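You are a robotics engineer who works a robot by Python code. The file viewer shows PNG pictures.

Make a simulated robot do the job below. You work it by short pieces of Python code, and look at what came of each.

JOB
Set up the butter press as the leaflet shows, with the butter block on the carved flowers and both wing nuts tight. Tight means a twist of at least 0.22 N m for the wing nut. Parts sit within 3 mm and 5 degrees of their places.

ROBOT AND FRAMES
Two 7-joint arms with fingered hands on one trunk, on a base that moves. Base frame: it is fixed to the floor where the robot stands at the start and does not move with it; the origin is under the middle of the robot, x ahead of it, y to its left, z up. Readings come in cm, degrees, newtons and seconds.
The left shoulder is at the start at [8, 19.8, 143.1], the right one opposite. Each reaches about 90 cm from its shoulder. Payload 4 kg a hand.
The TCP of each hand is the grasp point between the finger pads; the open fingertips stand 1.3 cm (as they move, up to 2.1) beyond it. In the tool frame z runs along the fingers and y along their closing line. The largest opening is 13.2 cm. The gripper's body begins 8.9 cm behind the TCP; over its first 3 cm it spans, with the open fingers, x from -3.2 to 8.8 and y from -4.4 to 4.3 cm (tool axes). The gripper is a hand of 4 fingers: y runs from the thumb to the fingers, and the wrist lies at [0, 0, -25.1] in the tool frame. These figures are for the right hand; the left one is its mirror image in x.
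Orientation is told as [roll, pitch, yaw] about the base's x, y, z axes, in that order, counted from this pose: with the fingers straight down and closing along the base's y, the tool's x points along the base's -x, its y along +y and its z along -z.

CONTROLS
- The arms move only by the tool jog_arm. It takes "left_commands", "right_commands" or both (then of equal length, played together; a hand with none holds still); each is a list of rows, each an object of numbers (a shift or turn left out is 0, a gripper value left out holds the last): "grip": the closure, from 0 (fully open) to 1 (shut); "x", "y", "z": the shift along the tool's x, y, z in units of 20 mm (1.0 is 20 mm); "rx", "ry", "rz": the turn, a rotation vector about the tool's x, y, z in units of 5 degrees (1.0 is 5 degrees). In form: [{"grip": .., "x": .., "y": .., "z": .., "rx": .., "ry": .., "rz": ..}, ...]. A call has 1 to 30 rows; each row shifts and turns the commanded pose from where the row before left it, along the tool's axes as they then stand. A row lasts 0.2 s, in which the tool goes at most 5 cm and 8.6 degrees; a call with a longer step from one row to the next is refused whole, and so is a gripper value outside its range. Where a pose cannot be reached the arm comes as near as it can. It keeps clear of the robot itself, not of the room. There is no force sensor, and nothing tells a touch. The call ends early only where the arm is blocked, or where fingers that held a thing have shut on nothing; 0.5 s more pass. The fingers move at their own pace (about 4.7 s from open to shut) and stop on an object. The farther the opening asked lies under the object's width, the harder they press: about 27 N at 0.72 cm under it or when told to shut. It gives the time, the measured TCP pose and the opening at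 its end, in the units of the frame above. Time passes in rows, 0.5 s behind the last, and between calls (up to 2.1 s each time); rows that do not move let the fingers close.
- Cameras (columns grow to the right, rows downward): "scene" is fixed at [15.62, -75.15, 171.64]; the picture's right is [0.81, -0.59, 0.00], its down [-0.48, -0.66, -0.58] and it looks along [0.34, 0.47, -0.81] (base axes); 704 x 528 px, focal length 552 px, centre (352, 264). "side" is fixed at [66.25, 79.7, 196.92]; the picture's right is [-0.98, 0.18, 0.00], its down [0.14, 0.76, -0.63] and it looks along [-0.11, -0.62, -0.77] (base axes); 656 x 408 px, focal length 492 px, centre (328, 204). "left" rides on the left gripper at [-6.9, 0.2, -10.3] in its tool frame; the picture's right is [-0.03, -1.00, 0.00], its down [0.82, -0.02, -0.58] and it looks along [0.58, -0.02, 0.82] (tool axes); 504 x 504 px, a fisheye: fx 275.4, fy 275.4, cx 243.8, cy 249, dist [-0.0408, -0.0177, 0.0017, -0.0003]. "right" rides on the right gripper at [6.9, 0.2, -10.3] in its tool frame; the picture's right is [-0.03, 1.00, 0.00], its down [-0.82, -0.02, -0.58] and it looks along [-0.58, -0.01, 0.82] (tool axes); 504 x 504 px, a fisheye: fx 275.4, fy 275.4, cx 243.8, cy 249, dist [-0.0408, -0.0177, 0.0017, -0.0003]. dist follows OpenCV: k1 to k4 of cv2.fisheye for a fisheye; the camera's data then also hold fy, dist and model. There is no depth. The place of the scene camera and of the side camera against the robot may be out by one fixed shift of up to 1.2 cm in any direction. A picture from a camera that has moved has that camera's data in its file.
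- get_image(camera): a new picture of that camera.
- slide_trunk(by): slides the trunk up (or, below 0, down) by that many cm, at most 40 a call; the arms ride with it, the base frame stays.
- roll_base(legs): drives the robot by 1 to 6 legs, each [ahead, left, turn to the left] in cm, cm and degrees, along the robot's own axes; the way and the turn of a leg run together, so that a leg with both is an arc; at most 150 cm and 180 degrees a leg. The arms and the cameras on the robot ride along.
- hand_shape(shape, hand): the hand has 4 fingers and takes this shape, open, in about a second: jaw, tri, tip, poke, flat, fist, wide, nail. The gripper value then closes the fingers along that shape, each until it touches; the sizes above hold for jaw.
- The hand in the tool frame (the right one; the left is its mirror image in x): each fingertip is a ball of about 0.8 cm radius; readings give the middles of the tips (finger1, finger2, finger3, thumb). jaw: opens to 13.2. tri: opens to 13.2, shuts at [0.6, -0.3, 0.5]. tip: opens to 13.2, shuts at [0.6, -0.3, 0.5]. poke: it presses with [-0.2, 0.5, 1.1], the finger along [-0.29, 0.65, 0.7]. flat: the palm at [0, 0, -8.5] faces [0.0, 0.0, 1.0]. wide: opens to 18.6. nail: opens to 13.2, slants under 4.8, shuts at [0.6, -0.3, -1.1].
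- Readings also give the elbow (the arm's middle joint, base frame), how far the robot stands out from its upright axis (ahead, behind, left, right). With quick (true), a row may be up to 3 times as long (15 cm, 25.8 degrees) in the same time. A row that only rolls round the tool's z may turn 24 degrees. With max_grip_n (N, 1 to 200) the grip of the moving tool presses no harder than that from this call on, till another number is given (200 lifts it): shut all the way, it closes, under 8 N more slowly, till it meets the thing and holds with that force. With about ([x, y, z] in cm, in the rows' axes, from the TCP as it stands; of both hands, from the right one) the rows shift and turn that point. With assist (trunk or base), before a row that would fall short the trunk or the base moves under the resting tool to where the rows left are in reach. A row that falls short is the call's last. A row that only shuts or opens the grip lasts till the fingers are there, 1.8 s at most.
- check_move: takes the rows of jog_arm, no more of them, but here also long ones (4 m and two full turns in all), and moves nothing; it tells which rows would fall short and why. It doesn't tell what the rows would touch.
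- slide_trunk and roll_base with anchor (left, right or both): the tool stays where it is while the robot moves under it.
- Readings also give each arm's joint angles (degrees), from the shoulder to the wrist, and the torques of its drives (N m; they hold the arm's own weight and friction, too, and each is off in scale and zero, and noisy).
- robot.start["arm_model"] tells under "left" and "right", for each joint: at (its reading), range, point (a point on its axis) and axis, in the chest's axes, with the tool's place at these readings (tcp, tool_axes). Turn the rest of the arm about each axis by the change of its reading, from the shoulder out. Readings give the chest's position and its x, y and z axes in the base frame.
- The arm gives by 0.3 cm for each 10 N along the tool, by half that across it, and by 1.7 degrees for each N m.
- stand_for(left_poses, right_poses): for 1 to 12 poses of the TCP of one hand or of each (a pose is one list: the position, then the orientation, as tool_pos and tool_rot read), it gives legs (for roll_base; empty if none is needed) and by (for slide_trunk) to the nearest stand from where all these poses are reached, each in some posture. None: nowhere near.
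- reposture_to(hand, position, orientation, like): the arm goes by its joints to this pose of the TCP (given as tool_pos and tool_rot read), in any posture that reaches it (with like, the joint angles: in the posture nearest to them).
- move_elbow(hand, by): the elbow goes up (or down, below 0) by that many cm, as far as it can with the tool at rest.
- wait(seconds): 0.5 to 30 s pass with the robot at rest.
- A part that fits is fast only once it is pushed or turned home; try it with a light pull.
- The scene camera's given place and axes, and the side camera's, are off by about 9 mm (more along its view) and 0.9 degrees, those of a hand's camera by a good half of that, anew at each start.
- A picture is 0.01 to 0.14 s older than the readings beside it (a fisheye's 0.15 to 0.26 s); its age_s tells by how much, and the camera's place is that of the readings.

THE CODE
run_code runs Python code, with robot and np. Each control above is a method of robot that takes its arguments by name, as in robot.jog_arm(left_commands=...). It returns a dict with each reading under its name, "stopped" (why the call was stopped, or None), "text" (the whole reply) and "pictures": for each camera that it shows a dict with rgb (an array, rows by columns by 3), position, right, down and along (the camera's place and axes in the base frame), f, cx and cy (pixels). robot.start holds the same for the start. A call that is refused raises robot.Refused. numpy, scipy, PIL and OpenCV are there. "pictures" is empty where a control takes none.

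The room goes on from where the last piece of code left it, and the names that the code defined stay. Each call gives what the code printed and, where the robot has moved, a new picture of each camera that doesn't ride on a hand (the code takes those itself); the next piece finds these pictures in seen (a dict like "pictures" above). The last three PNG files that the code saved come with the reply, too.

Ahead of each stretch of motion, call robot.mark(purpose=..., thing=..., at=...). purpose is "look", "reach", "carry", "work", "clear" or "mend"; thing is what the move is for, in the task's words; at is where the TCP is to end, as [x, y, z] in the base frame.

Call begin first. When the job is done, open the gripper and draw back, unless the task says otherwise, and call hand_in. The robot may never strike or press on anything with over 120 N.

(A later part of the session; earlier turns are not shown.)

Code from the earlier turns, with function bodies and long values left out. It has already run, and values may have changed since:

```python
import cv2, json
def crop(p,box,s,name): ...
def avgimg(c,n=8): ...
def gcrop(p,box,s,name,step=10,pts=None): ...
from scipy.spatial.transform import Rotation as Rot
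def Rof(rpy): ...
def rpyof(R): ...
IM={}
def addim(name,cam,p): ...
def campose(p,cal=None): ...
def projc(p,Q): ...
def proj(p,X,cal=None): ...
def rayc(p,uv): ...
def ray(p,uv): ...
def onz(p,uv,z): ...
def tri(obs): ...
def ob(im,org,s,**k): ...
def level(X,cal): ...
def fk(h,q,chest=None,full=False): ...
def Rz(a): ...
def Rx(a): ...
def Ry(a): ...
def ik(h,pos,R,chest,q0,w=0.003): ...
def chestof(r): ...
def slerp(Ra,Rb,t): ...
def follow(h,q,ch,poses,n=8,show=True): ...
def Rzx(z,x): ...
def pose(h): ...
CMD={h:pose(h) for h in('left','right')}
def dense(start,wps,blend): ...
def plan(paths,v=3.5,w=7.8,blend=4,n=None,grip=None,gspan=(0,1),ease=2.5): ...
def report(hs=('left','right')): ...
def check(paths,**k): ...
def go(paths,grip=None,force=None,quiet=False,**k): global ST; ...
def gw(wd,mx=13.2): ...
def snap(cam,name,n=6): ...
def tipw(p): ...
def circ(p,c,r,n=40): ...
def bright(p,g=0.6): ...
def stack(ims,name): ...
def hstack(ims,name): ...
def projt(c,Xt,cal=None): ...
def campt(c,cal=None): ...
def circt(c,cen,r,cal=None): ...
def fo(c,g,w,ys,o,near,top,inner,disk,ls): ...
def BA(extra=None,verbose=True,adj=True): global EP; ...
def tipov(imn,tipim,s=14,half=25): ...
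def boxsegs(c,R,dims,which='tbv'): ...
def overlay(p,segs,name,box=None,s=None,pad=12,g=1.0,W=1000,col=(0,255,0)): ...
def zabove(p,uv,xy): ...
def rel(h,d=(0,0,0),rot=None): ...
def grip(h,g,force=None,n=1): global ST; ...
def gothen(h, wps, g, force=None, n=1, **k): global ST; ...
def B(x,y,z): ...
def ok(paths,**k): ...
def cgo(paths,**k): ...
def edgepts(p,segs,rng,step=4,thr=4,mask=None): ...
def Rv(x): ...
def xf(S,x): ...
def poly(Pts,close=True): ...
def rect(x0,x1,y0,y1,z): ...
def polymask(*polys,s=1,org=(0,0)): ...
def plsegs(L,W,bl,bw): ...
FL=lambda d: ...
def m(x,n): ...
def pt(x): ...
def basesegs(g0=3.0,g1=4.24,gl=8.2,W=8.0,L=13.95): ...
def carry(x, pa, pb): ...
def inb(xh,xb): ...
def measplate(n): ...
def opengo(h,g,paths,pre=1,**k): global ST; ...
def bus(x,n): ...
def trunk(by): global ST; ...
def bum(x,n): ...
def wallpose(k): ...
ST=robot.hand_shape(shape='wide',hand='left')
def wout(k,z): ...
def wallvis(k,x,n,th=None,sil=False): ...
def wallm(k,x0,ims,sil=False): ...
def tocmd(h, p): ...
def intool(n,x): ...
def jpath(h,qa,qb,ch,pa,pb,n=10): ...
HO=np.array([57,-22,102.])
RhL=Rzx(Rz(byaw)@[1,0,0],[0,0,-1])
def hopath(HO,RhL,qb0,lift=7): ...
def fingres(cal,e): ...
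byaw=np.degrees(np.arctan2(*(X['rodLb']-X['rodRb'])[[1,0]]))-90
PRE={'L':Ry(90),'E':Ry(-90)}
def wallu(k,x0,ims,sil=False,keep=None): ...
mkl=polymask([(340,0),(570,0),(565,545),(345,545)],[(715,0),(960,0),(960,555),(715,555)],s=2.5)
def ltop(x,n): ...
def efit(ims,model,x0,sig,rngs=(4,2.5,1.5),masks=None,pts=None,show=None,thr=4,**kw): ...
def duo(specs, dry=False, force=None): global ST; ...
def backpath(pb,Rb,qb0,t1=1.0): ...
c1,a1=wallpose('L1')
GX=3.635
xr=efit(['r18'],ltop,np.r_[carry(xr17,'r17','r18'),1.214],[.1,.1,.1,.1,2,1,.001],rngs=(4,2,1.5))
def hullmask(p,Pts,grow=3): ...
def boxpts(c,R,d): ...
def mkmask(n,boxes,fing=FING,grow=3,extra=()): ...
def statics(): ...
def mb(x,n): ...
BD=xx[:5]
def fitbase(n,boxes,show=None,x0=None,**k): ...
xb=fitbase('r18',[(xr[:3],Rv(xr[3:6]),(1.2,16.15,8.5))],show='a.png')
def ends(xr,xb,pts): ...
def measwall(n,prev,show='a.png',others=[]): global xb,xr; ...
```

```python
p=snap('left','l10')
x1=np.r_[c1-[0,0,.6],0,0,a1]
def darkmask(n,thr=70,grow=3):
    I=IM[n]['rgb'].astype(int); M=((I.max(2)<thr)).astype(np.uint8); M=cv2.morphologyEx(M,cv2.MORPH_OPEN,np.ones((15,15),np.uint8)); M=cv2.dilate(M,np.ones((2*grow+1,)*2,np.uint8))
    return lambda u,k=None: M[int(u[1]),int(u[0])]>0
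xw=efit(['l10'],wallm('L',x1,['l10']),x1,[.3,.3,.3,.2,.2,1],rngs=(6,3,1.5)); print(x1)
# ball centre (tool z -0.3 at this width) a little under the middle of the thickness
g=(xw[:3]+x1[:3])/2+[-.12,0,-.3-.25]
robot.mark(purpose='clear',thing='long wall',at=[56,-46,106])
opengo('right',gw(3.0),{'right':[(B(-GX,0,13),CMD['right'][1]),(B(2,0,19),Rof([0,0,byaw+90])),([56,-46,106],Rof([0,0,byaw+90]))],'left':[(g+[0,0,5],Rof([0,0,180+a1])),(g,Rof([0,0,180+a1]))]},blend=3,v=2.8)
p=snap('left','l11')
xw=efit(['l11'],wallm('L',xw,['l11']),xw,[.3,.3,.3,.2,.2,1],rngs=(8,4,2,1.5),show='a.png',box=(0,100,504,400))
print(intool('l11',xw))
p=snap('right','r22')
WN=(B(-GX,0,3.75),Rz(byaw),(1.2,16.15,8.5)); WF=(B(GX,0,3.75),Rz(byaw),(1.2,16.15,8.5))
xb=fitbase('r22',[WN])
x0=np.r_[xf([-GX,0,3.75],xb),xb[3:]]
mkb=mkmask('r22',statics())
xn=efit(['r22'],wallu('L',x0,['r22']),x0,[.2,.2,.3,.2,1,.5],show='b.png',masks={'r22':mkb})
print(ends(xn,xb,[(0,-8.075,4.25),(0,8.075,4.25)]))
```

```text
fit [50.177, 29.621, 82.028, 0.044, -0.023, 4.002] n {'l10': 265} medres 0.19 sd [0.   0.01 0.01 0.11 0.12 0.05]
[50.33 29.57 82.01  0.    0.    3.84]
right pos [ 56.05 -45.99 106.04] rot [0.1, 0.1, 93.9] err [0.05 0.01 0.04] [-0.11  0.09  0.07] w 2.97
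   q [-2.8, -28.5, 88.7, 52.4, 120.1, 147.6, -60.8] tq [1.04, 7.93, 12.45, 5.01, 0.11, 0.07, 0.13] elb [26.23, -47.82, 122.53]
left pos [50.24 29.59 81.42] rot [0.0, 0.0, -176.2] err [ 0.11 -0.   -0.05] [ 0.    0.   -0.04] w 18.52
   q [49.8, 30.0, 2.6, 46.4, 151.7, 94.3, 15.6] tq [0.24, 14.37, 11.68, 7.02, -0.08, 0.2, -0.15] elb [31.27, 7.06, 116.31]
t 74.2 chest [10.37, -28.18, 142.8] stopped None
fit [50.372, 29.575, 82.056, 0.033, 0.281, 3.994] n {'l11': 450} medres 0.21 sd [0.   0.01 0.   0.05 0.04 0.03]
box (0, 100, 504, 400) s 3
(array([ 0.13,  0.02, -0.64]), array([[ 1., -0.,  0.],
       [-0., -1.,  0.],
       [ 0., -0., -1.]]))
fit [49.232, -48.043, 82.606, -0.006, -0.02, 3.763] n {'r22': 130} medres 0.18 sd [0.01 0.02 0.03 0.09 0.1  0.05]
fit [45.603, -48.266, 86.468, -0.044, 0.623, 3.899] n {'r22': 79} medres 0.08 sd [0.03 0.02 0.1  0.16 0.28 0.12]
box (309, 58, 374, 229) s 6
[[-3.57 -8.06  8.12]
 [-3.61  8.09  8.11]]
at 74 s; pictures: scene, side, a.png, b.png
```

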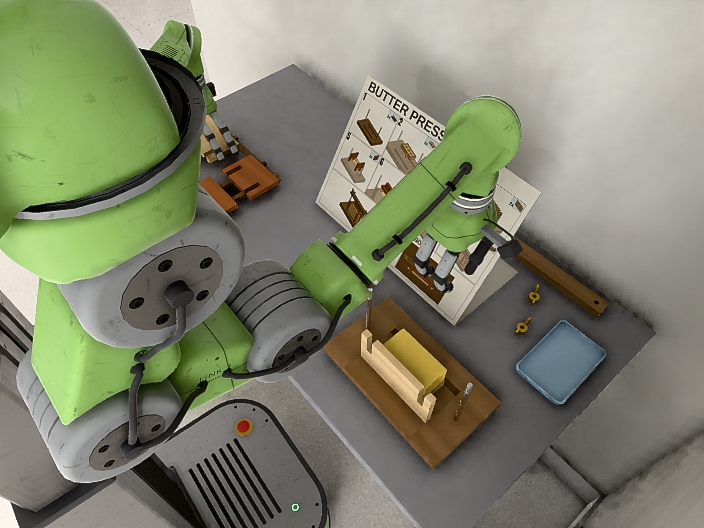

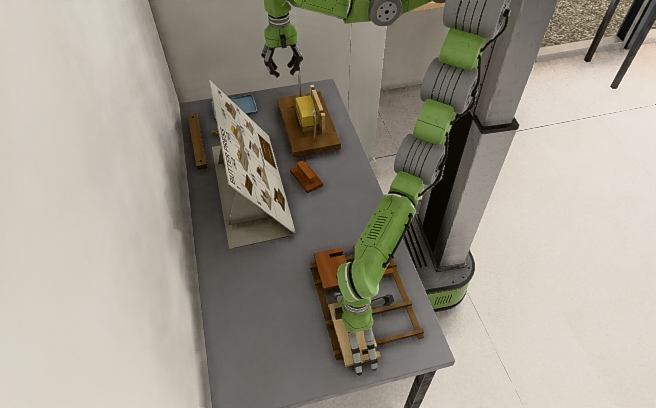

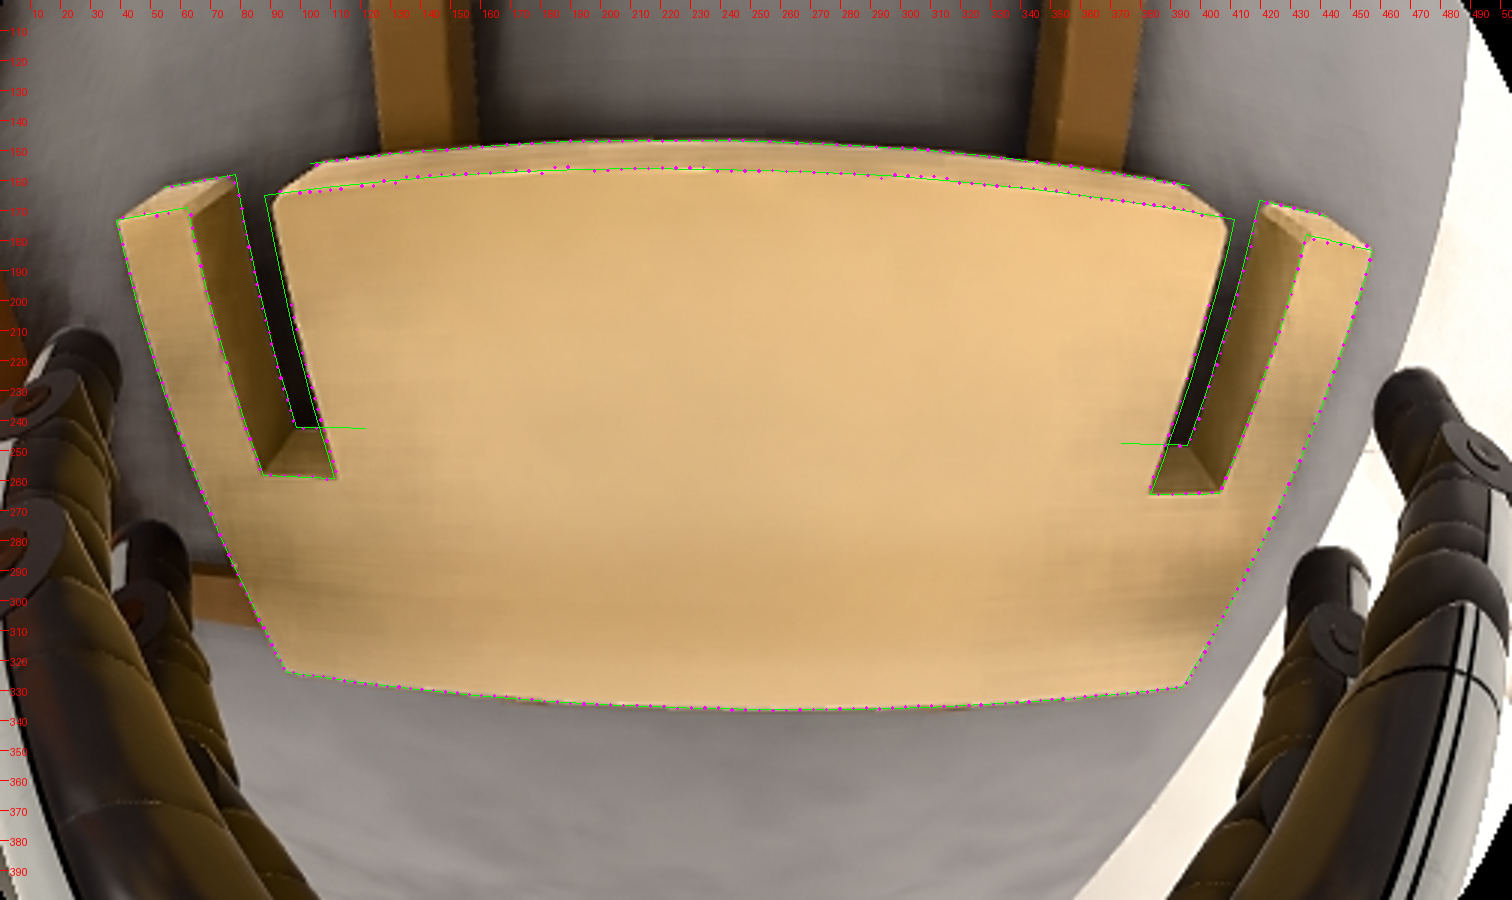

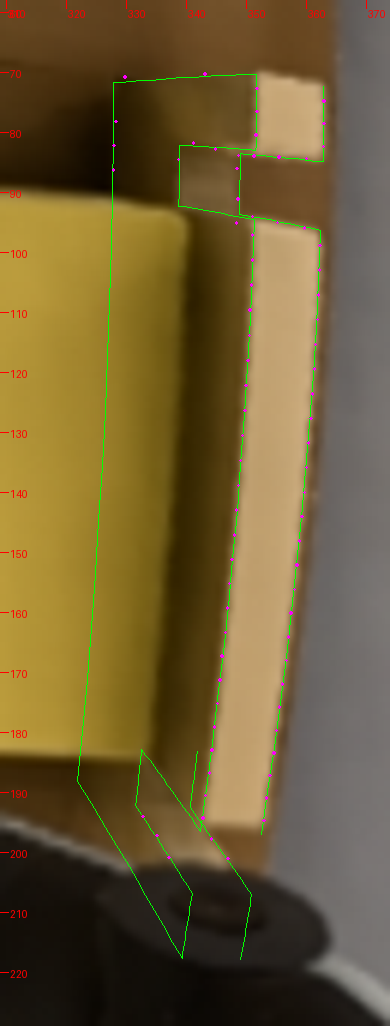

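```python
robot.mark(purpose='reach',thing='second long wall',at=list(CMD['left'][0]))
grip('left',1.0,force=15)
p=snap('left','l12')
xw=efit(['l12'],wallm('L',xw,['l12']),xw,[.3,.3,.3,1,1,1],rngs=(8,4,2,1.5)); t_,R_=intool('l12',xw); print(t_)
assert 15.3<ST['left_gripper_width']<16.3 and -.75<t_[2]<.1
jp=hopath(HO,RhL,[-50,-25,10,95,66,70,-10])
robot.mark(purpose='carry',thing='second long wall',at=list(HO))
cgo({'left':jp},blend=3,v=3.5,w=8.4)
p=snap('left','l13')
x0=np.r_[56.7,-22.1,101.9,0,0,3.7]
xw=efit(['l13'],wallu('L',x0,['l13']),x0,[.3,.3,.3,1,1,1],rngs=(10,6,3,1.5),show='a.png',box=(0,100,504,400))
```

```text
left pos [50.26 29.54 81.62] rot [0.0, 0.0, -176.2] err [ 0.13 -0.05  0.15] [ 0.    0.   -0.04] w 16.08
   q [49.8, 30.0, 2.6, 46.4, 151.6, 94.5, 15.5] tq [0.64, 14.21, 10.15, 6.26, -0.18, 0.04, -0.12] elb [31.2, 7.02, 116.25]
t 75.9 chest [10.36, -28.24, 142.88] stopped None
   tips [[-1.83, 8.69, -0.26], [1.76, 8.68, -0.26], [1.83, -8.84, -0.38], [-1.89, -8.67, -0.35]]
fit [50.398, 29.739, 82.019, 0.002, 0.303, 3.981] n {'l12': 423} medres 0.2 sd [0.   0.01 0.   0.05 0.04 0.03]
[ 0.15 -0.19 -0.4 ]
[ 50.  22.  14.  57. 143. 113.   7.] [-48. -26.  10.  97.  66.  61.  -4.] 0.0
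26 rows
left pos [ 57.12 -22.08 101.96] rot [123.7, -89.7, -119.9] err [ 0.12 -0.08 -0.04] [ 0.26 -0.15 -0.07] w 16.14
   q [-47.7, -29.6, 16.5, 92.4, 64.7, 61.2, -2.9] tq [0.72, 1.72, 7.78, 7.86, -1.06, 0.05, -0.11] elb [12.16, -1.94, 111.3]
t 82.1 chest [10.29, -28.33, 142.84] stopped None
fit [56.92, -22.308, 101.868, -1.071, 0.934, 3.027] n {'l13': 274} medres 0.3 sd [0.   0.01 0.   0.05 0.05 0.06]
box (0, 100, 504, 400) s 3
at 82 s; pictures: scene, side, a.png
```

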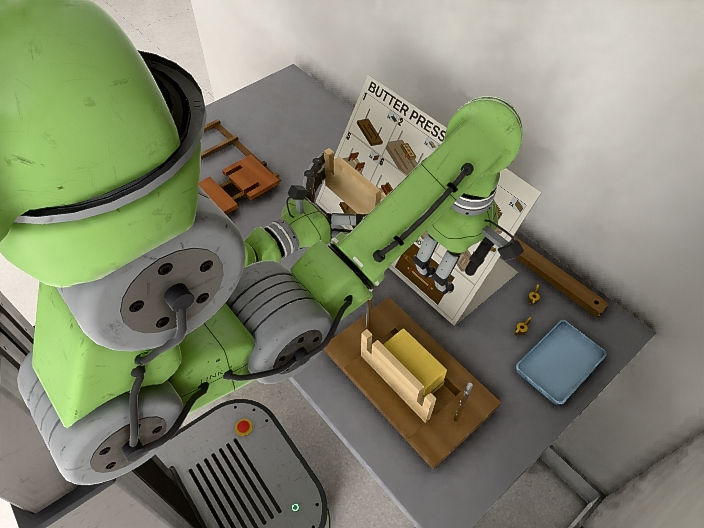

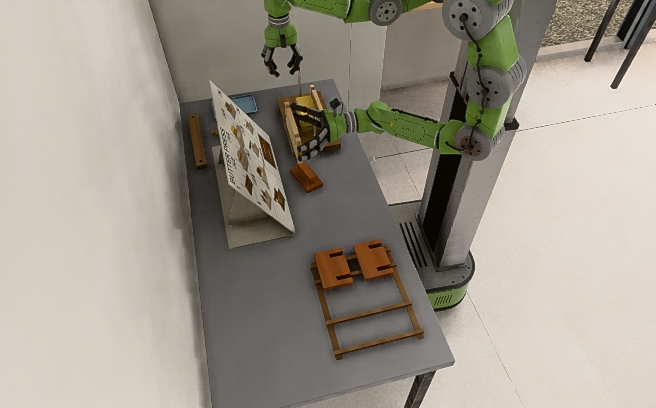

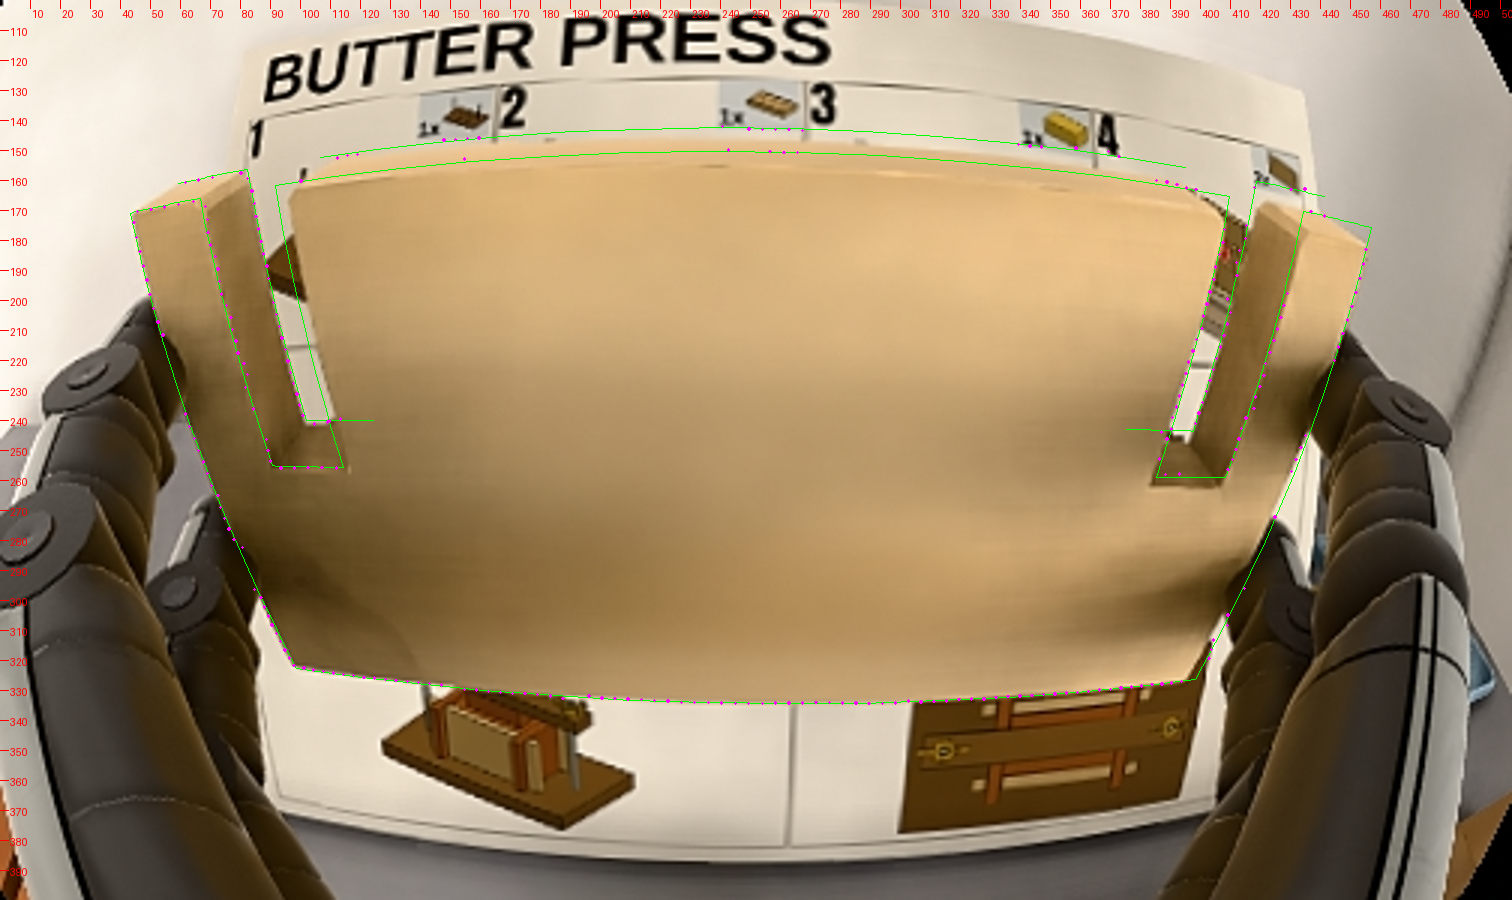

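```python
def carryu(k,x,pa,pb):
    ta,Ra=campose(IM[pa]);tb,Rb=campose(IM[pb]); D=Rb@Ra.T; R=D@Rv(x[3:6])@PRE[k].T
    if R[0,0]<0: R=R@Rz(180)
    return np.r_[tb+D@(x[:3]-ta),Rot.from_matrix(R).as_euler('xyz',degrees=True)]
x0=carryu('L',np.array([50.398,29.739,82.019,0.002,0.303,3.981]),'l12','l13'); print(x0)
xw=efit(['l13'],wallu('L',x0,['l13']),x0,[.3,.3,.3,1,1,1],rngs=(3,2,1.5))
g=xw[:3]+[-.2,0,4.25-.4]; Rg=Rof([0,0,90+xw[5]])
robot.mark(purpose='reach',thing='second long wall',at=list(g))
cgo({'right':[([57.2,-38,111],Rg),(g+[0,0,5],Rg),(g,Rg)]},blend=3,v=3)
p=snap('right','r23')
xr=efit(['r23'],ltop,np.r_[xw[:6],1.214],[.3,.3,.3,.1,2,1,.001],rngs=(8,4,2,1.5),show='b.png',box=(120,40,380,380))
print(intool('r23',xr))
```

```text
[ 56.93 -22.34 101.75   0.09  -0.58   3.84]
fit [56.961, -22.369, 101.729, 0.193, -0.111, 3.944] n {'l13': 407} medres 0.27 sd [0.   0.01 0.   0.03 0.04 0.06]
13 rows
right pos [ 56.96 -22.37 105.53] rot [0.2, 0.0, 93.8] err [ 0.2  -0.   -0.05] [-0.01  0.2  -0.14] w 2.98
   q [-33.4, -1.1, 70.2, 41.1, 124.0, 142.8, -26.4] tq [1.03, 10.95, 13.62, 5.22, 0.09, -0.03, 0.23] elb [32.0, -38.73, 123.6]
t 84.9 chest [10.33, -28.17, 142.99] stopped None
fit [56.718, -22.261, 101.517, 0.259, 0.13, 3.577, 1.214] n {'r23': 143} medres 0.25 sd [0.01 0.01 0.02 0.08 0.16 0.03 0.  ]
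box (120, 40, 380, 380) s 3
(array([-0.12,  0.22,  4.01]), array([[ 0., -1.,  0.],
       [-1., -0.,  0.],
       [-0., -0., -1.]]))
at 85 s; pictures: scene, side, b.png
```

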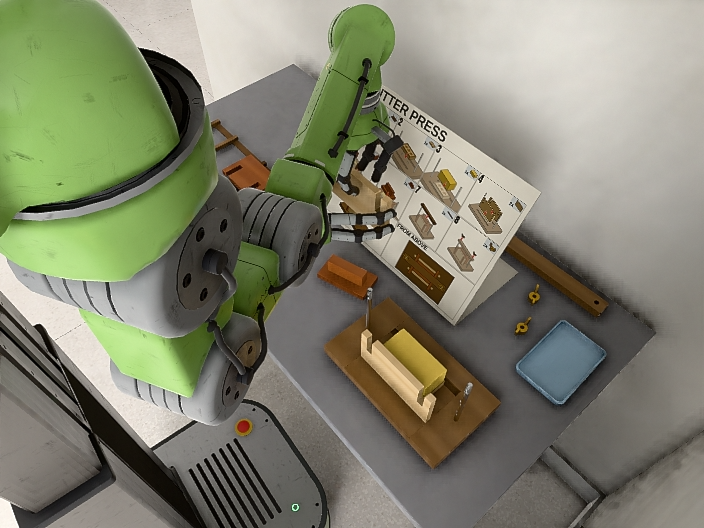

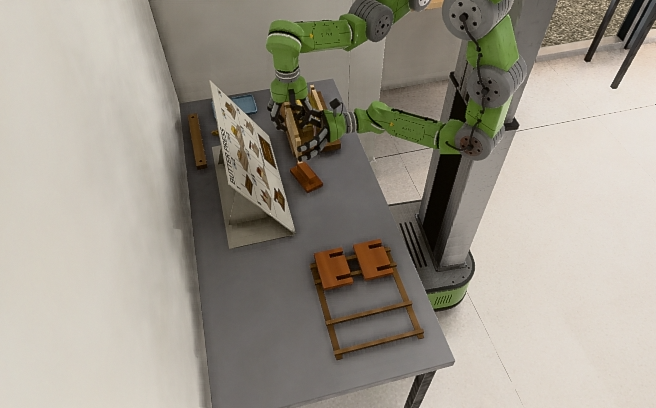

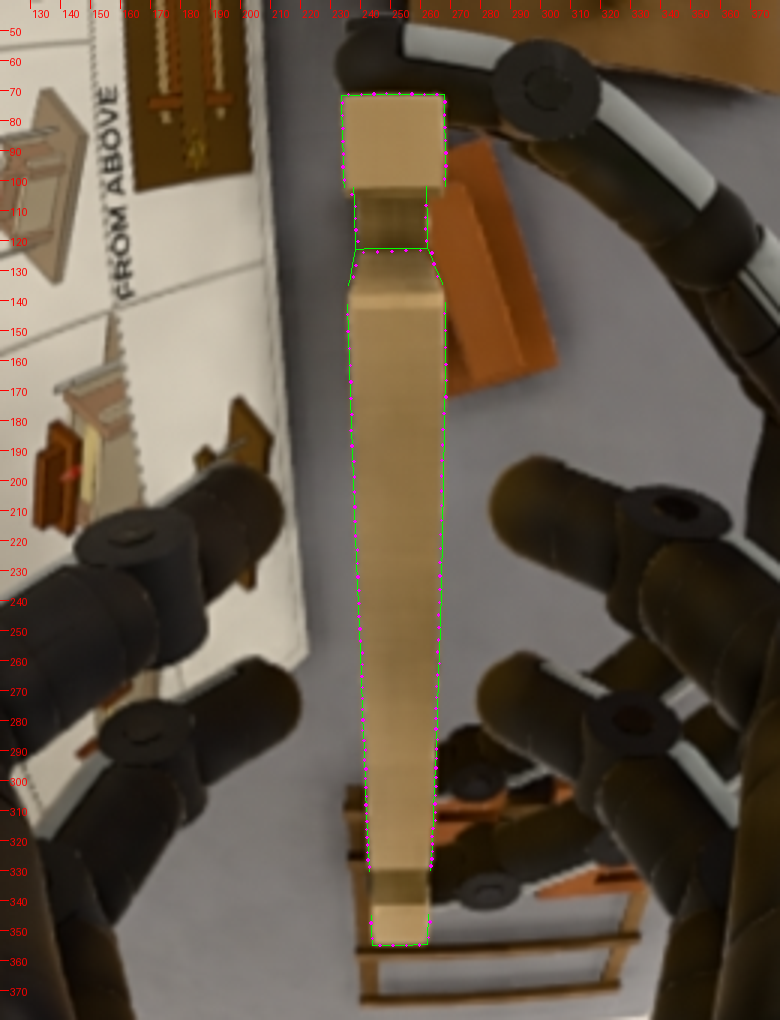

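```python
gothen('right',[rel('right',Rz(byaw)@[-.2,0,-.12])],1.0,force=22)
assert ST['right_gripper_width']>.5
robot.mark(purpose='clear',thing='second long wall',at=list(HO))
grip('left',0.0)
p=snap('left','l14')
xw=efit(['l14'],wallu('L',xw,['l14']),carry(xw,'l13','l14'),[.3,.3,.3,2,2,2],rngs=(5,3,2,1.5),show='a.png',box=(0,100,504,400),masks={'l14':mkl})
p=snap('right','r24')
xr=efit(['r24'],ltop,np.r_[xw[:6],1.214],[.3,.3,.3,.1,2,1,.001],rngs=(6,3,2,1.5)); print(intool('r24',xr))
cE2,aE2=wallpose('E2'); cE1,aE1=wallpose('E1'); ch=chestof(ST)
for a_ in(-15,-5,4,15):
  for ho in([57,-22,102],[57,-18,100]):
    print(a_,ho,ik('left',np.array(ho),Rzx(Rz(a_)@[1,0,0],[0,0,1]),ch,[-48,-29,16,92,65,61,170]))
```

```text
right pos [ 56.77 -22.52 105.39] rot [0.1, 0.2, 93.9] err [ 0.21 -0.14 -0.07] [-0.21  0.09 -0.04] w 0.87
   q [-33.5, -2.0, 70.6, 41.6, 123.8, 142.8, -26.4] tq [-0.41, 12.59, 14.2, 5.66, 0.29, 0.48, 0.21] elb [31.75, -38.79, 123.25]
t 87.4 chest [10.34, -28.14, 142.99] stopped None
   tips [[1.8, 1.17, 0.32], [-1.83, 1.07, 0.35], [-1.81, -1.11, 0.37], [1.86, -1.11, 0.5]]
left pos [ 57.21 -22.11 101.93] rot [131.9, -89.8, -128.2] err [ 0.21 -0.11 -0.07] [ 0.16 -0.12 -0.17] w 18.58
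   q [-47.8, -29.6, 16.5, 92.1, 64.5, 61.4, -2.6] tq [0.58, 2.17, 6.74, 7.38, -0.96, 0.18, -0.15] elb [12.15, -2.03, 111.32]
t 89.2 chest [10.33, -28.14, 142.99] stopped None
   tips [[-1.69, 10.27, -1.24], [1.8, 10.12, -1.31], [1.72, -10.2, -1.22], [-1.94, -10.07, -1.38]]
fit [56.673, -22.168, 101.873, 0.494, 0.085, 3.519] n {'l14': 346} medres 0.27 sd [0.   0.01 0.   0.04 0.04 0.05]
box (0, 100, 504, 400) s 3
fit [56.673, -22.191, 102.095, 0.538, 0.651, 3.436, 1.214] n {'r24': 145} medres 0.17 sd [0.01 0.01 0.02 0.08 0.14 0.03 0.  ]
(array([-0.17,  0.05,  3.32]), array([[ 0.01, -1.  ,  0.01],
       [-1.  , -0.01, -0.01],
       [ 0.01, -0.01, -1.  ]]))
-15 [57, -22, 102] (array([-25.87, -22.81, -11.97, 120.26,  92.05,  12.41, 172.  ]), np.float64(3.0524856920025534))
-15 [57, -18, 100] (array([-10.16, -24.29,  -9.99, 108.79, 164.  , -18.75, 114.56]), np.float64(0.48170626874524697))
-5 [57, -22, 102] (array([-42.48, -19.39, -11.92, 115.57,  76.25,  45.07, 172.  ]), np.float64(2.127102142388995))
-5 [57, -18, 100] (array([-32.54, -22.38, -11.99, 117.58,  82.08,  33.79, 172.  ]), np.float64(3.8563483369264024))
4 [57, -22, 102] (array([-48.85, -15.35, -11.33, 108.82,  67.96,  62.56, 172.  ]), np.float64(0.4497818736577142))
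4 [57, -18, 100] (array([-43.27, -18.31, -11.93, 111.2 ,  71.03,  57.4 , 172.  ]), np.float64(2.369248308741433))
15 [57, -22, 102] (array([-54.17, -22.31,  16.23,  86.96,  62.96,  82.17, 166.09]), np.float64(0.0011807777577237102))
15 [57, -18, 100] (array([-48.09, -14.42,  -7.91, 100.5 ,  63.11,  75.06, 172.  ]), np.float64(0.06588017959867729))
at 89 s; pictures: scene, side, a.png
```

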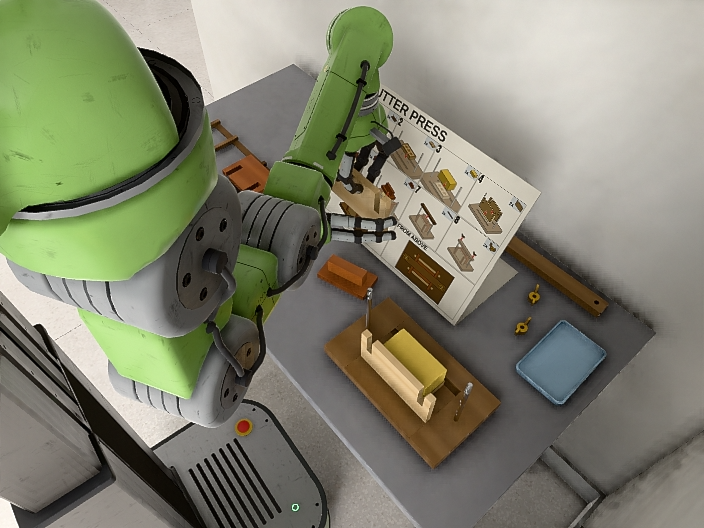

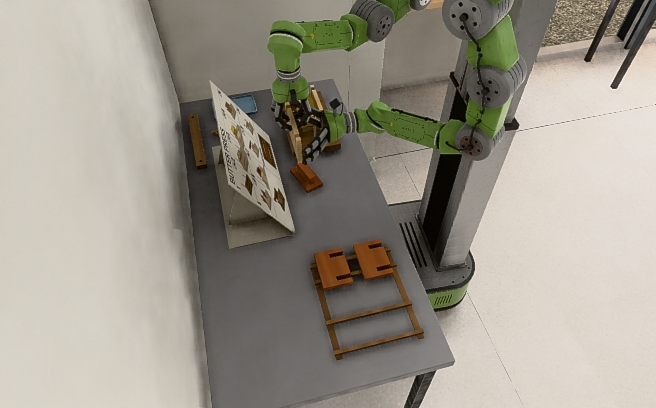

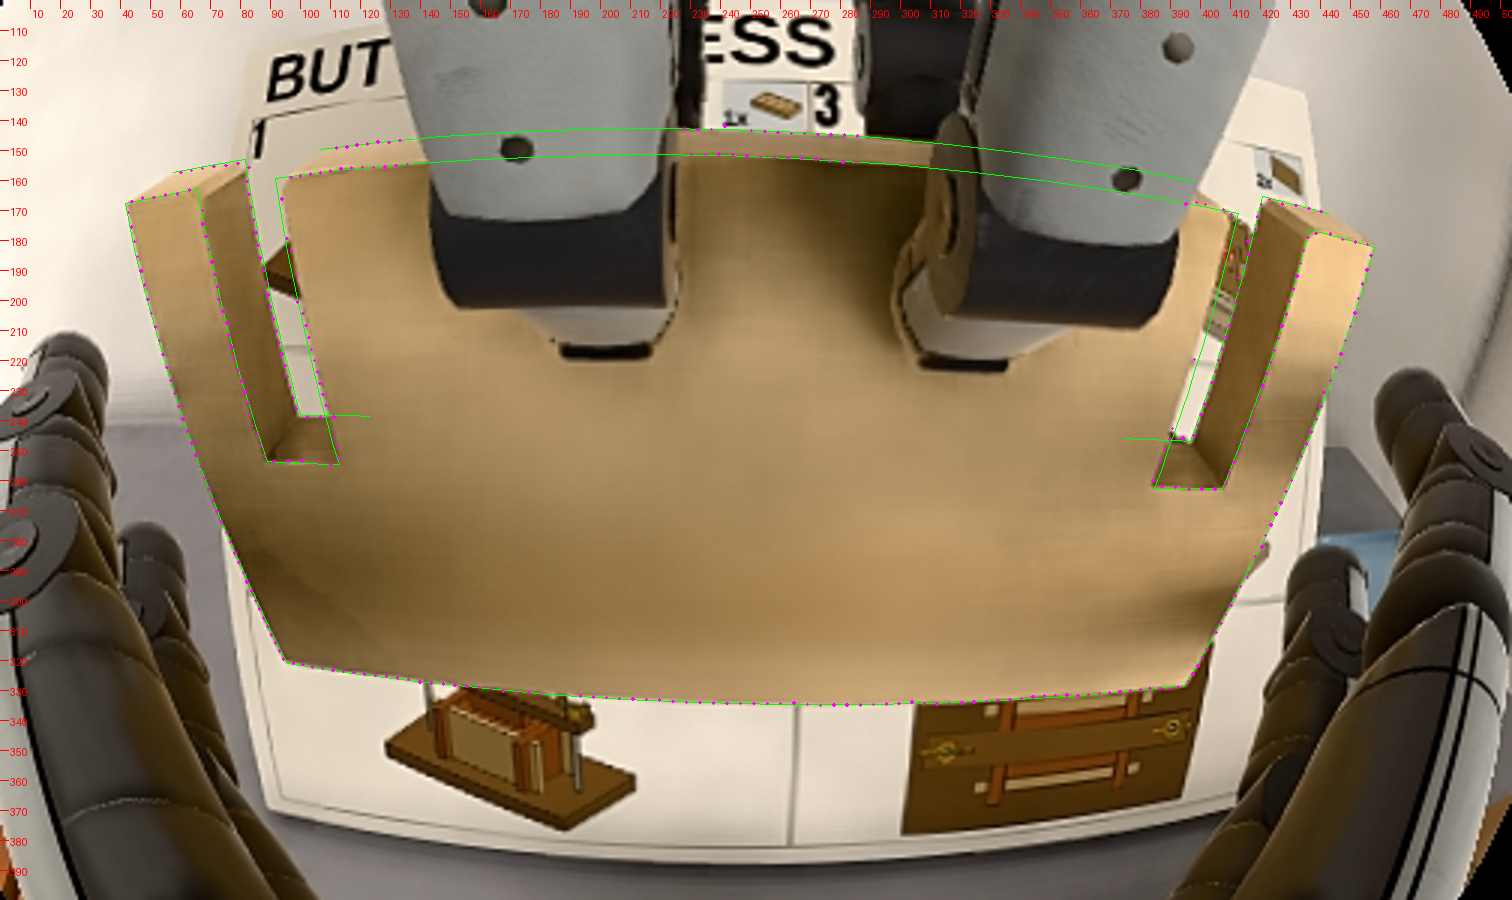

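```python
lp=backpath(cE1+[0,0,9],Rof([0,0,180+aE1]),[27,0,21,86,135,125,20],.9)
Rp=Rz(byaw+.4)@Rx(-.5)@Ry(-.1)@Rof([0,0,90])
tgt=B(GX-.1,-.15,14.4)
rp=[([60.3,-22.3,105.4],CMD['right'][1]),(B(10,2,17.5),Rp),(B(GX-.1,-.15,16),Rp),(tgt,Rp)]
sp={'right':(rp,0,dict(v=3,blend=4)),'left':(lp,6,dict(w=8.5,blend=3,ease=2,grip={'left':gw(13.6,18.6)},gspan=(.3,1)))}
for p_,R_ in lp: print(p_,min((p_+R_@[sx*3,sy*10,1])[2] for sx in(1,-1) for sy in(1,-1)).round(1))
robot.mark(purpose='carry',thing='second long wall',at=list(tgt))
duo(sp)
measwall('r25','r24',others=[WN])
```

```text
[-48. -30.  16.  92.  64.  61.  -3.] [ 30.  -3.  24.  85. 130. 134.  14.] 0.0
[ 56.74 -14.95 101.9 ] 97.0
[ 56.36  -8.25 101.58] 95.1
[ 55.92  -2.38 101.06] 93.5
[ 55.43   2.34 100.34] 92.3
[54.9   5.79 99.4 ] 91.4
[54.33  8.06 98.26] 90.8
[53.74  9.37 96.91] 90.6
[53.12 10.07 95.35] 90.5
[52.48 10.54 93.58] 90.6
{'right': 14, 'left': 28}
right pos [ 52.85 -47.85  97.41] rot [0.0, 0.2, 93.9] err [0.16 0.08 0.25] [ 0.29  0.12 -0.33] w 0.84
   q [-0.3, -36.2, 78.0, 61.4, 133.2, 129.4, -50.1] tq [0.34, 6.43, 12.42, 5.09, 0.0, 0.05, 0.17] elb [21.93, -48.22, 118.9]
left pos [52.6  10.52 93.66] rot [-10.3, -4.2, 172.8] err [ 0.12 -0.02  0.08] [-0.05 -0.11 -0.01] w 13.37
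   q [21.8, -4.2, 26.0, 87.3, 116.8, 136.7, 5.3] tq [0.1, 9.5, 10.65, 7.29, -0.27, 0.1, -0.14] elb [25.68, -5.36, 111.79]
t 95.2 chest [10.38, -28.32, 142.78] stopped None
fit [52.769, -47.727, 93.854, 0.326, 1.346, 1.922, 1.214] n {'r25': 149} medres 0.16 sd [0.01 0.01 0.02 0.08 0.15 0.03 0.  ]
fit [49.314, -48.112, 82.734, 0.007, -0.004, 3.822] n {'r25': 83} medres 0.09 sd [0.01 0.01 0.04 0.1  0.1  0.07]
(array([ 3.47,  0.16, 11.12]), array([ 0.32,  1.35, -1.9 ]))
[[ 3.1  -7.89  6.83]
 [ 3.64  8.25  6.92]
 [ 3.57  0.13 15.37]]
[[1.83, 1.18, 0.37], [-1.76, 0.86, 0.37], [-1.82, -1.24, 0.5], [1.91, -1.14, 0.46]]
box (60, 0, 440, 400) s 2.5
at 95 s; pictures: scene, side, a.png
```

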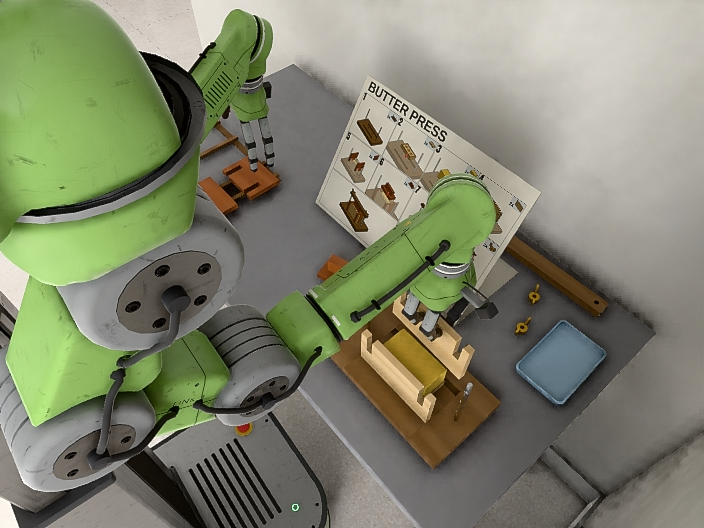

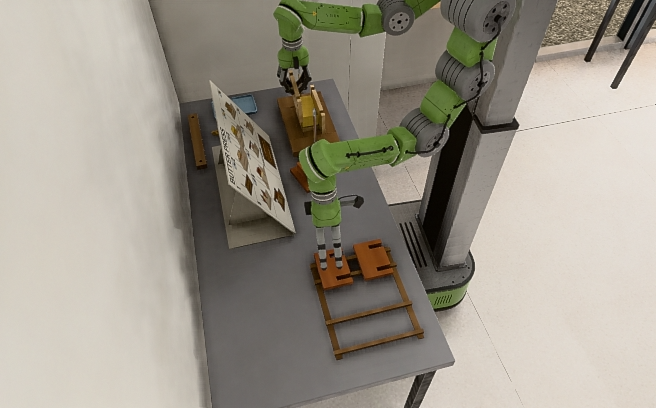

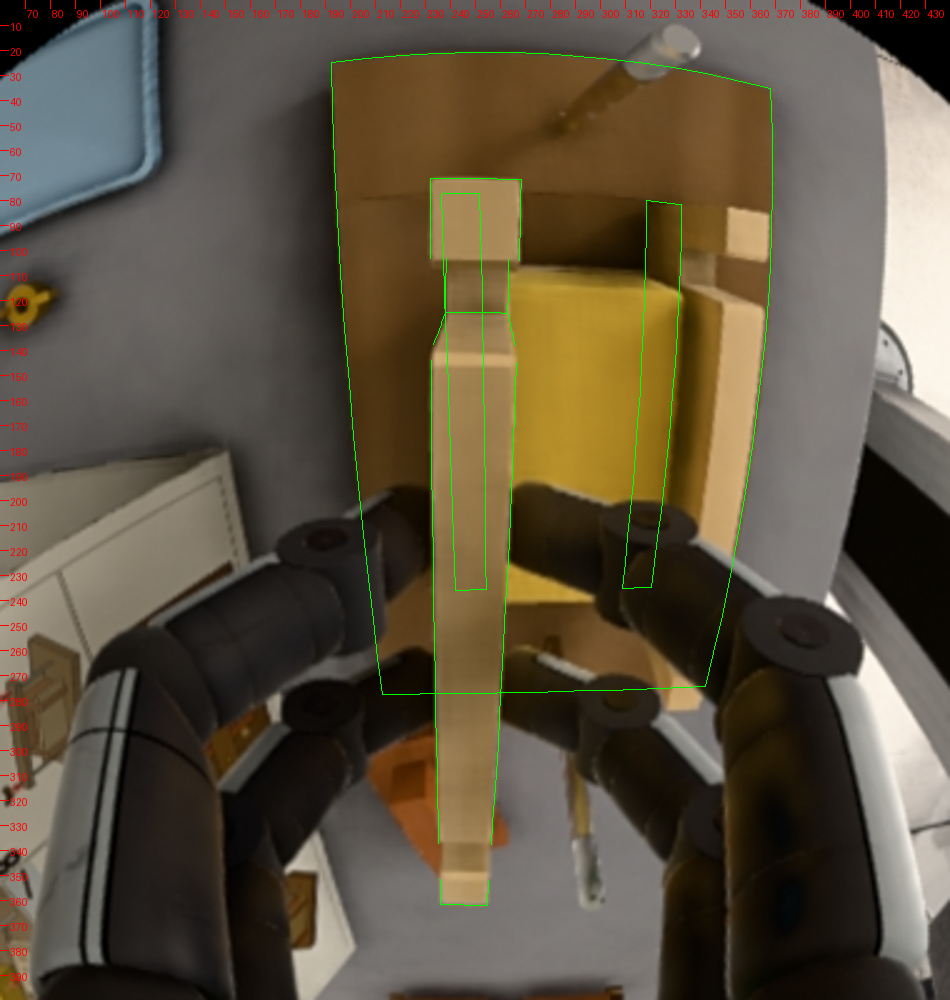

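```python
def Rb(rx=0,ry=0,rz=0): return Rz(byaw)@Rz(rz)@Ry(ry)@Rx(rx)@Rz(-byaw)
robot.mark(purpose='carry',thing='second long wall',at=list(B(GX,0,7.3)))
R_=Rb(-.3,-.6,2.0)
go({'right':[rel('right',Rz(byaw)@[.18,-.14,-.6],R_),rel('right',Rz(byaw)@[.18,-.14,-4.85],R_)]},v=1.2,blend=.3)
measwall('r26','r25',others=[WN])
```

```text
7 rows
right pos [ 52.72 -48.14  92.24] rot [-0.7, 0.8, 96.2] err [-0.16 -0.08 -0.07] [ 0.   -0.   -0.02] w 0.84
   q [-0.2, -33.1, 68.9, 61.5, 139.1, 119.0, -46.3] tq [-0.2, 5.69, 12.05, 5.98, -0.03, 0.05, 0.18] elb [21.83, -48.11, 117.14]
t 96.9 chest [10.38, -28.33, 142.78] stopped None
fit [52.866, -47.878, 88.704, -0.018, 1.209, 4.143, 1.214] n {'r26': 144} medres 0.15 sd [0.01 0.01 0.02 0.08 0.12 0.03 0.  ]
fit [49.126, -47.94, 82.611, 0.059, -0.005, 3.768] n {'r26': 99} medres 0.11 sd [0.01 0.01 0.01 0.07 0.09 0.06]
(array([ 3.74, -0.18,  6.09]), array([-0.08,  1.21,  0.37]))
[[ 3.7  -8.26  1.86]
 [ 3.59  7.89  1.83]
 [ 3.83 -0.17 10.34]]
[[1.83, 1.18, 0.37], [-1.76, 0.86, 0.37], [-1.82, -1.24, 0.5], [1.91, -1.14, 0.46]]
box (60, 0, 440, 400) s 2.5
at 97 s; pictures: scene, side, a.png
```

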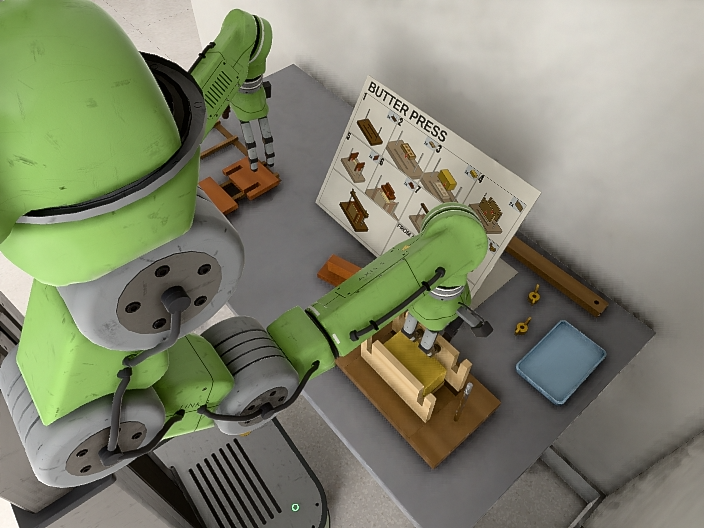

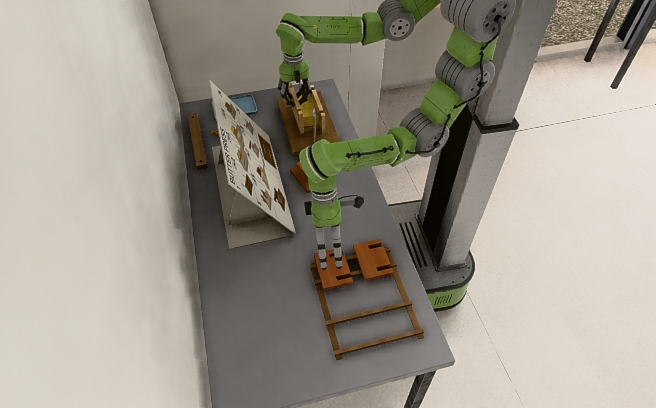

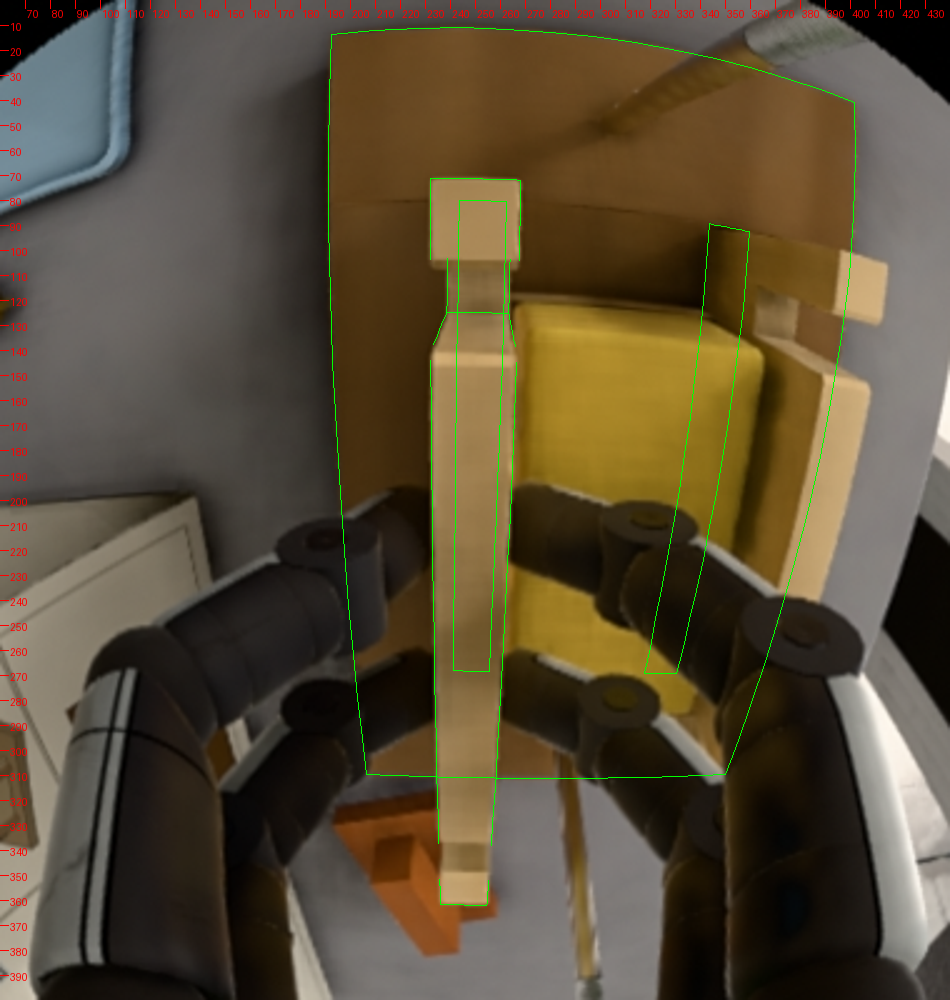

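```python
R_=Rb(0,0,-.35)
go({'right':[rel('right',Rz(byaw)@[-.03,.18,-1.58],R_)]},v=.5)
measwall('r27','r26',others=[WN])
```

```text
6 rows
right pos [ 52.98 -47.85  90.84] rot [-0.6, 0.7, 95.8] err [0.15 0.03 0.11] [ 0.09  0.11 -0.08] w 0.84
   q [-0.5, -31.7, 66.3, 60.9, 140.5, 116.4, -44.1] tq [0.32, 5.54, 12.26, 6.11, 0.06, -0.05, 0.18] elb [22.1, -48.2, 116.55]
t 98.2 chest [10.39, -28.33, 142.78] stopped None
fit [52.936, -47.819, 87.383, -0.013, 1.343, 3.771, 1.214] n {'r27': 150} medres 0.14 sd [0.01 0.01 0.02 0.08 0.12 0.03 0.  ]
fit [49.235, -48.039, 82.615, 0.079, -0.071, 3.879] n {'r27': 107} medres 0.1 sd [0.01 0.01 0.01 0.07 0.09 0.05]
(array([ 3.71, -0.02,  4.76]), array([-0.09,  1.41, -0.11]))
[[ 3.59 -8.11  0.53]
 [ 3.62  8.04  0.5 ]
 [ 3.82 -0.02  9.01]]
[[1.83, 1.18, 0.37], [-1.76, 0.86, 0.37], [-1.82, -1.24, 0.5], [1.91, -1.14, 0.46]]
box (60, 0, 440, 400) s 2.5
at 98 s; pictures: scene, side, a.png
```

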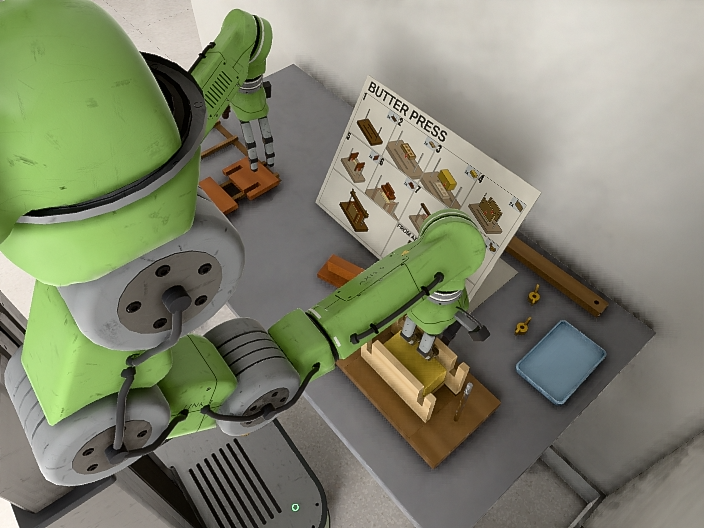

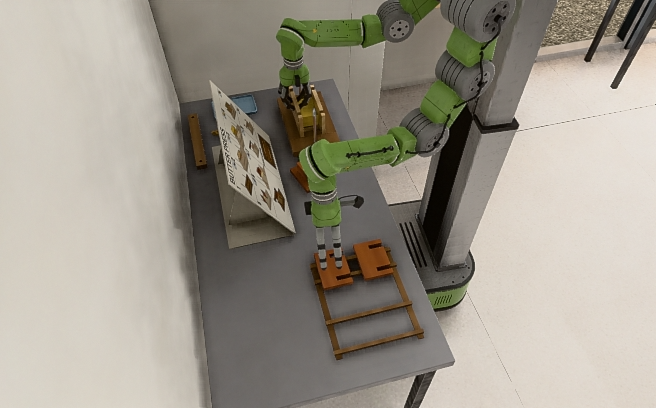

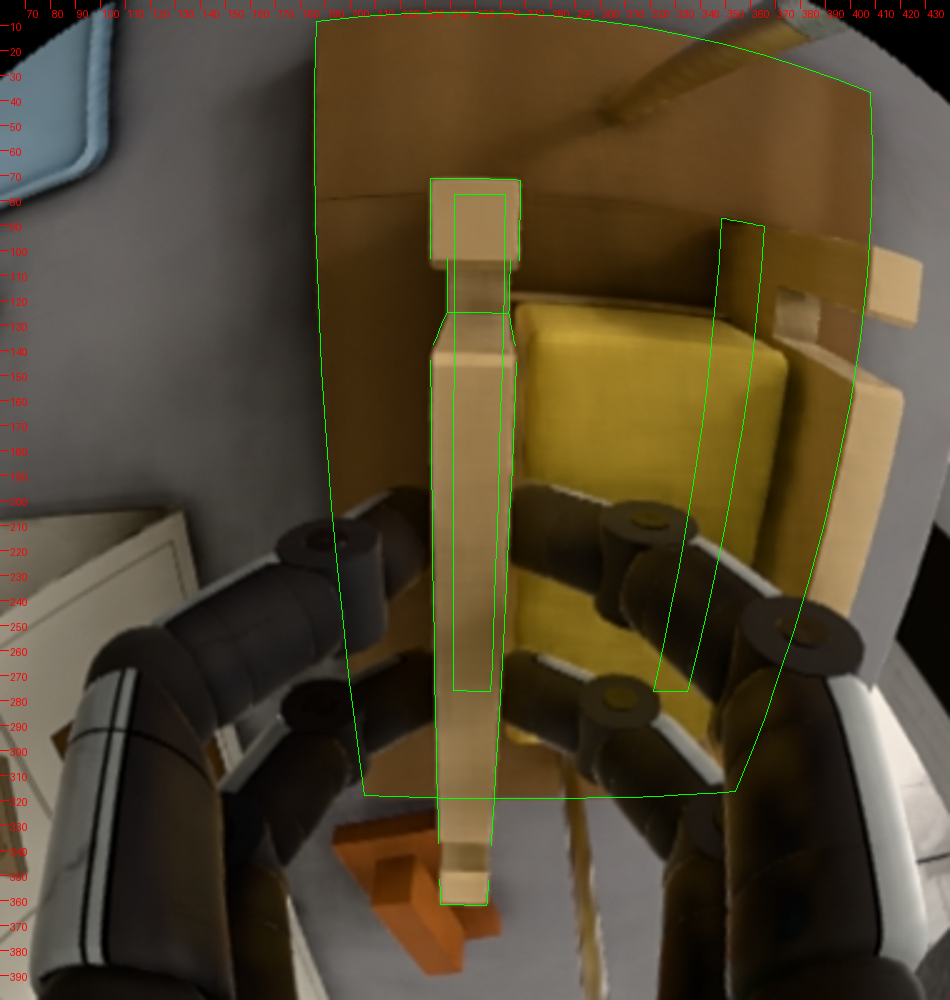

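```python
robot.mark(purpose='work',thing='second long wall',at=list(B(GX,0,7.2)))
go({'right':[rel('right',Rz(byaw)@[0,.02,-.9])]},v=.35)
measwall('r28','r27',others=[WN])
```

```text
5 rows
right pos [ 53.06 -47.92  90.11] rot [-0.7, 0.6, 95.8] err [ 0.23 -0.06  0.28] [ 0.2   0.02 -0.07] w 0.84
   q [-0.4, -30.8, 64.8, 60.5, 141.4, 114.8, -43.3] tq [0.76, 4.18, 10.03, 5.04, 0.13, -0.13, 0.16] elb [21.83, -48.07, 116.74]
t 99.4 chest [10.33, -28.35, 142.79] stopped None
fit [52.867, -47.787, 86.619, 0.108, 2.155, 3.812, 1.214] n {'r28': 150} medres 0.13 sd [0.01 0.01 0.02 0.08 0.13 0.03 0.  ]
fit [49.061, -48.016, 82.768, 0.118, -0.059, 3.865] n {'r28': 94} medres 0.1 sd [0.01 0.01 0.01 0.06 0.09 0.04]
(array([ 3.82, -0.02,  3.85]), array([-0.01,  2.21, -0.06]))
[[ 3.64 -8.1  -0.4 ]
 [ 3.66  8.05 -0.4 ]
 [ 3.98 -0.02  8.09]]
[[1.83, 1.18, 0.37], [-1.76, 0.86, 0.37], [-1.82, -1.24, 0.5], [1.91, -1.14, 0.46]]
box (60, 0, 440, 400) s 2.5
at 99 s; pictures: scene, side, a.png
```

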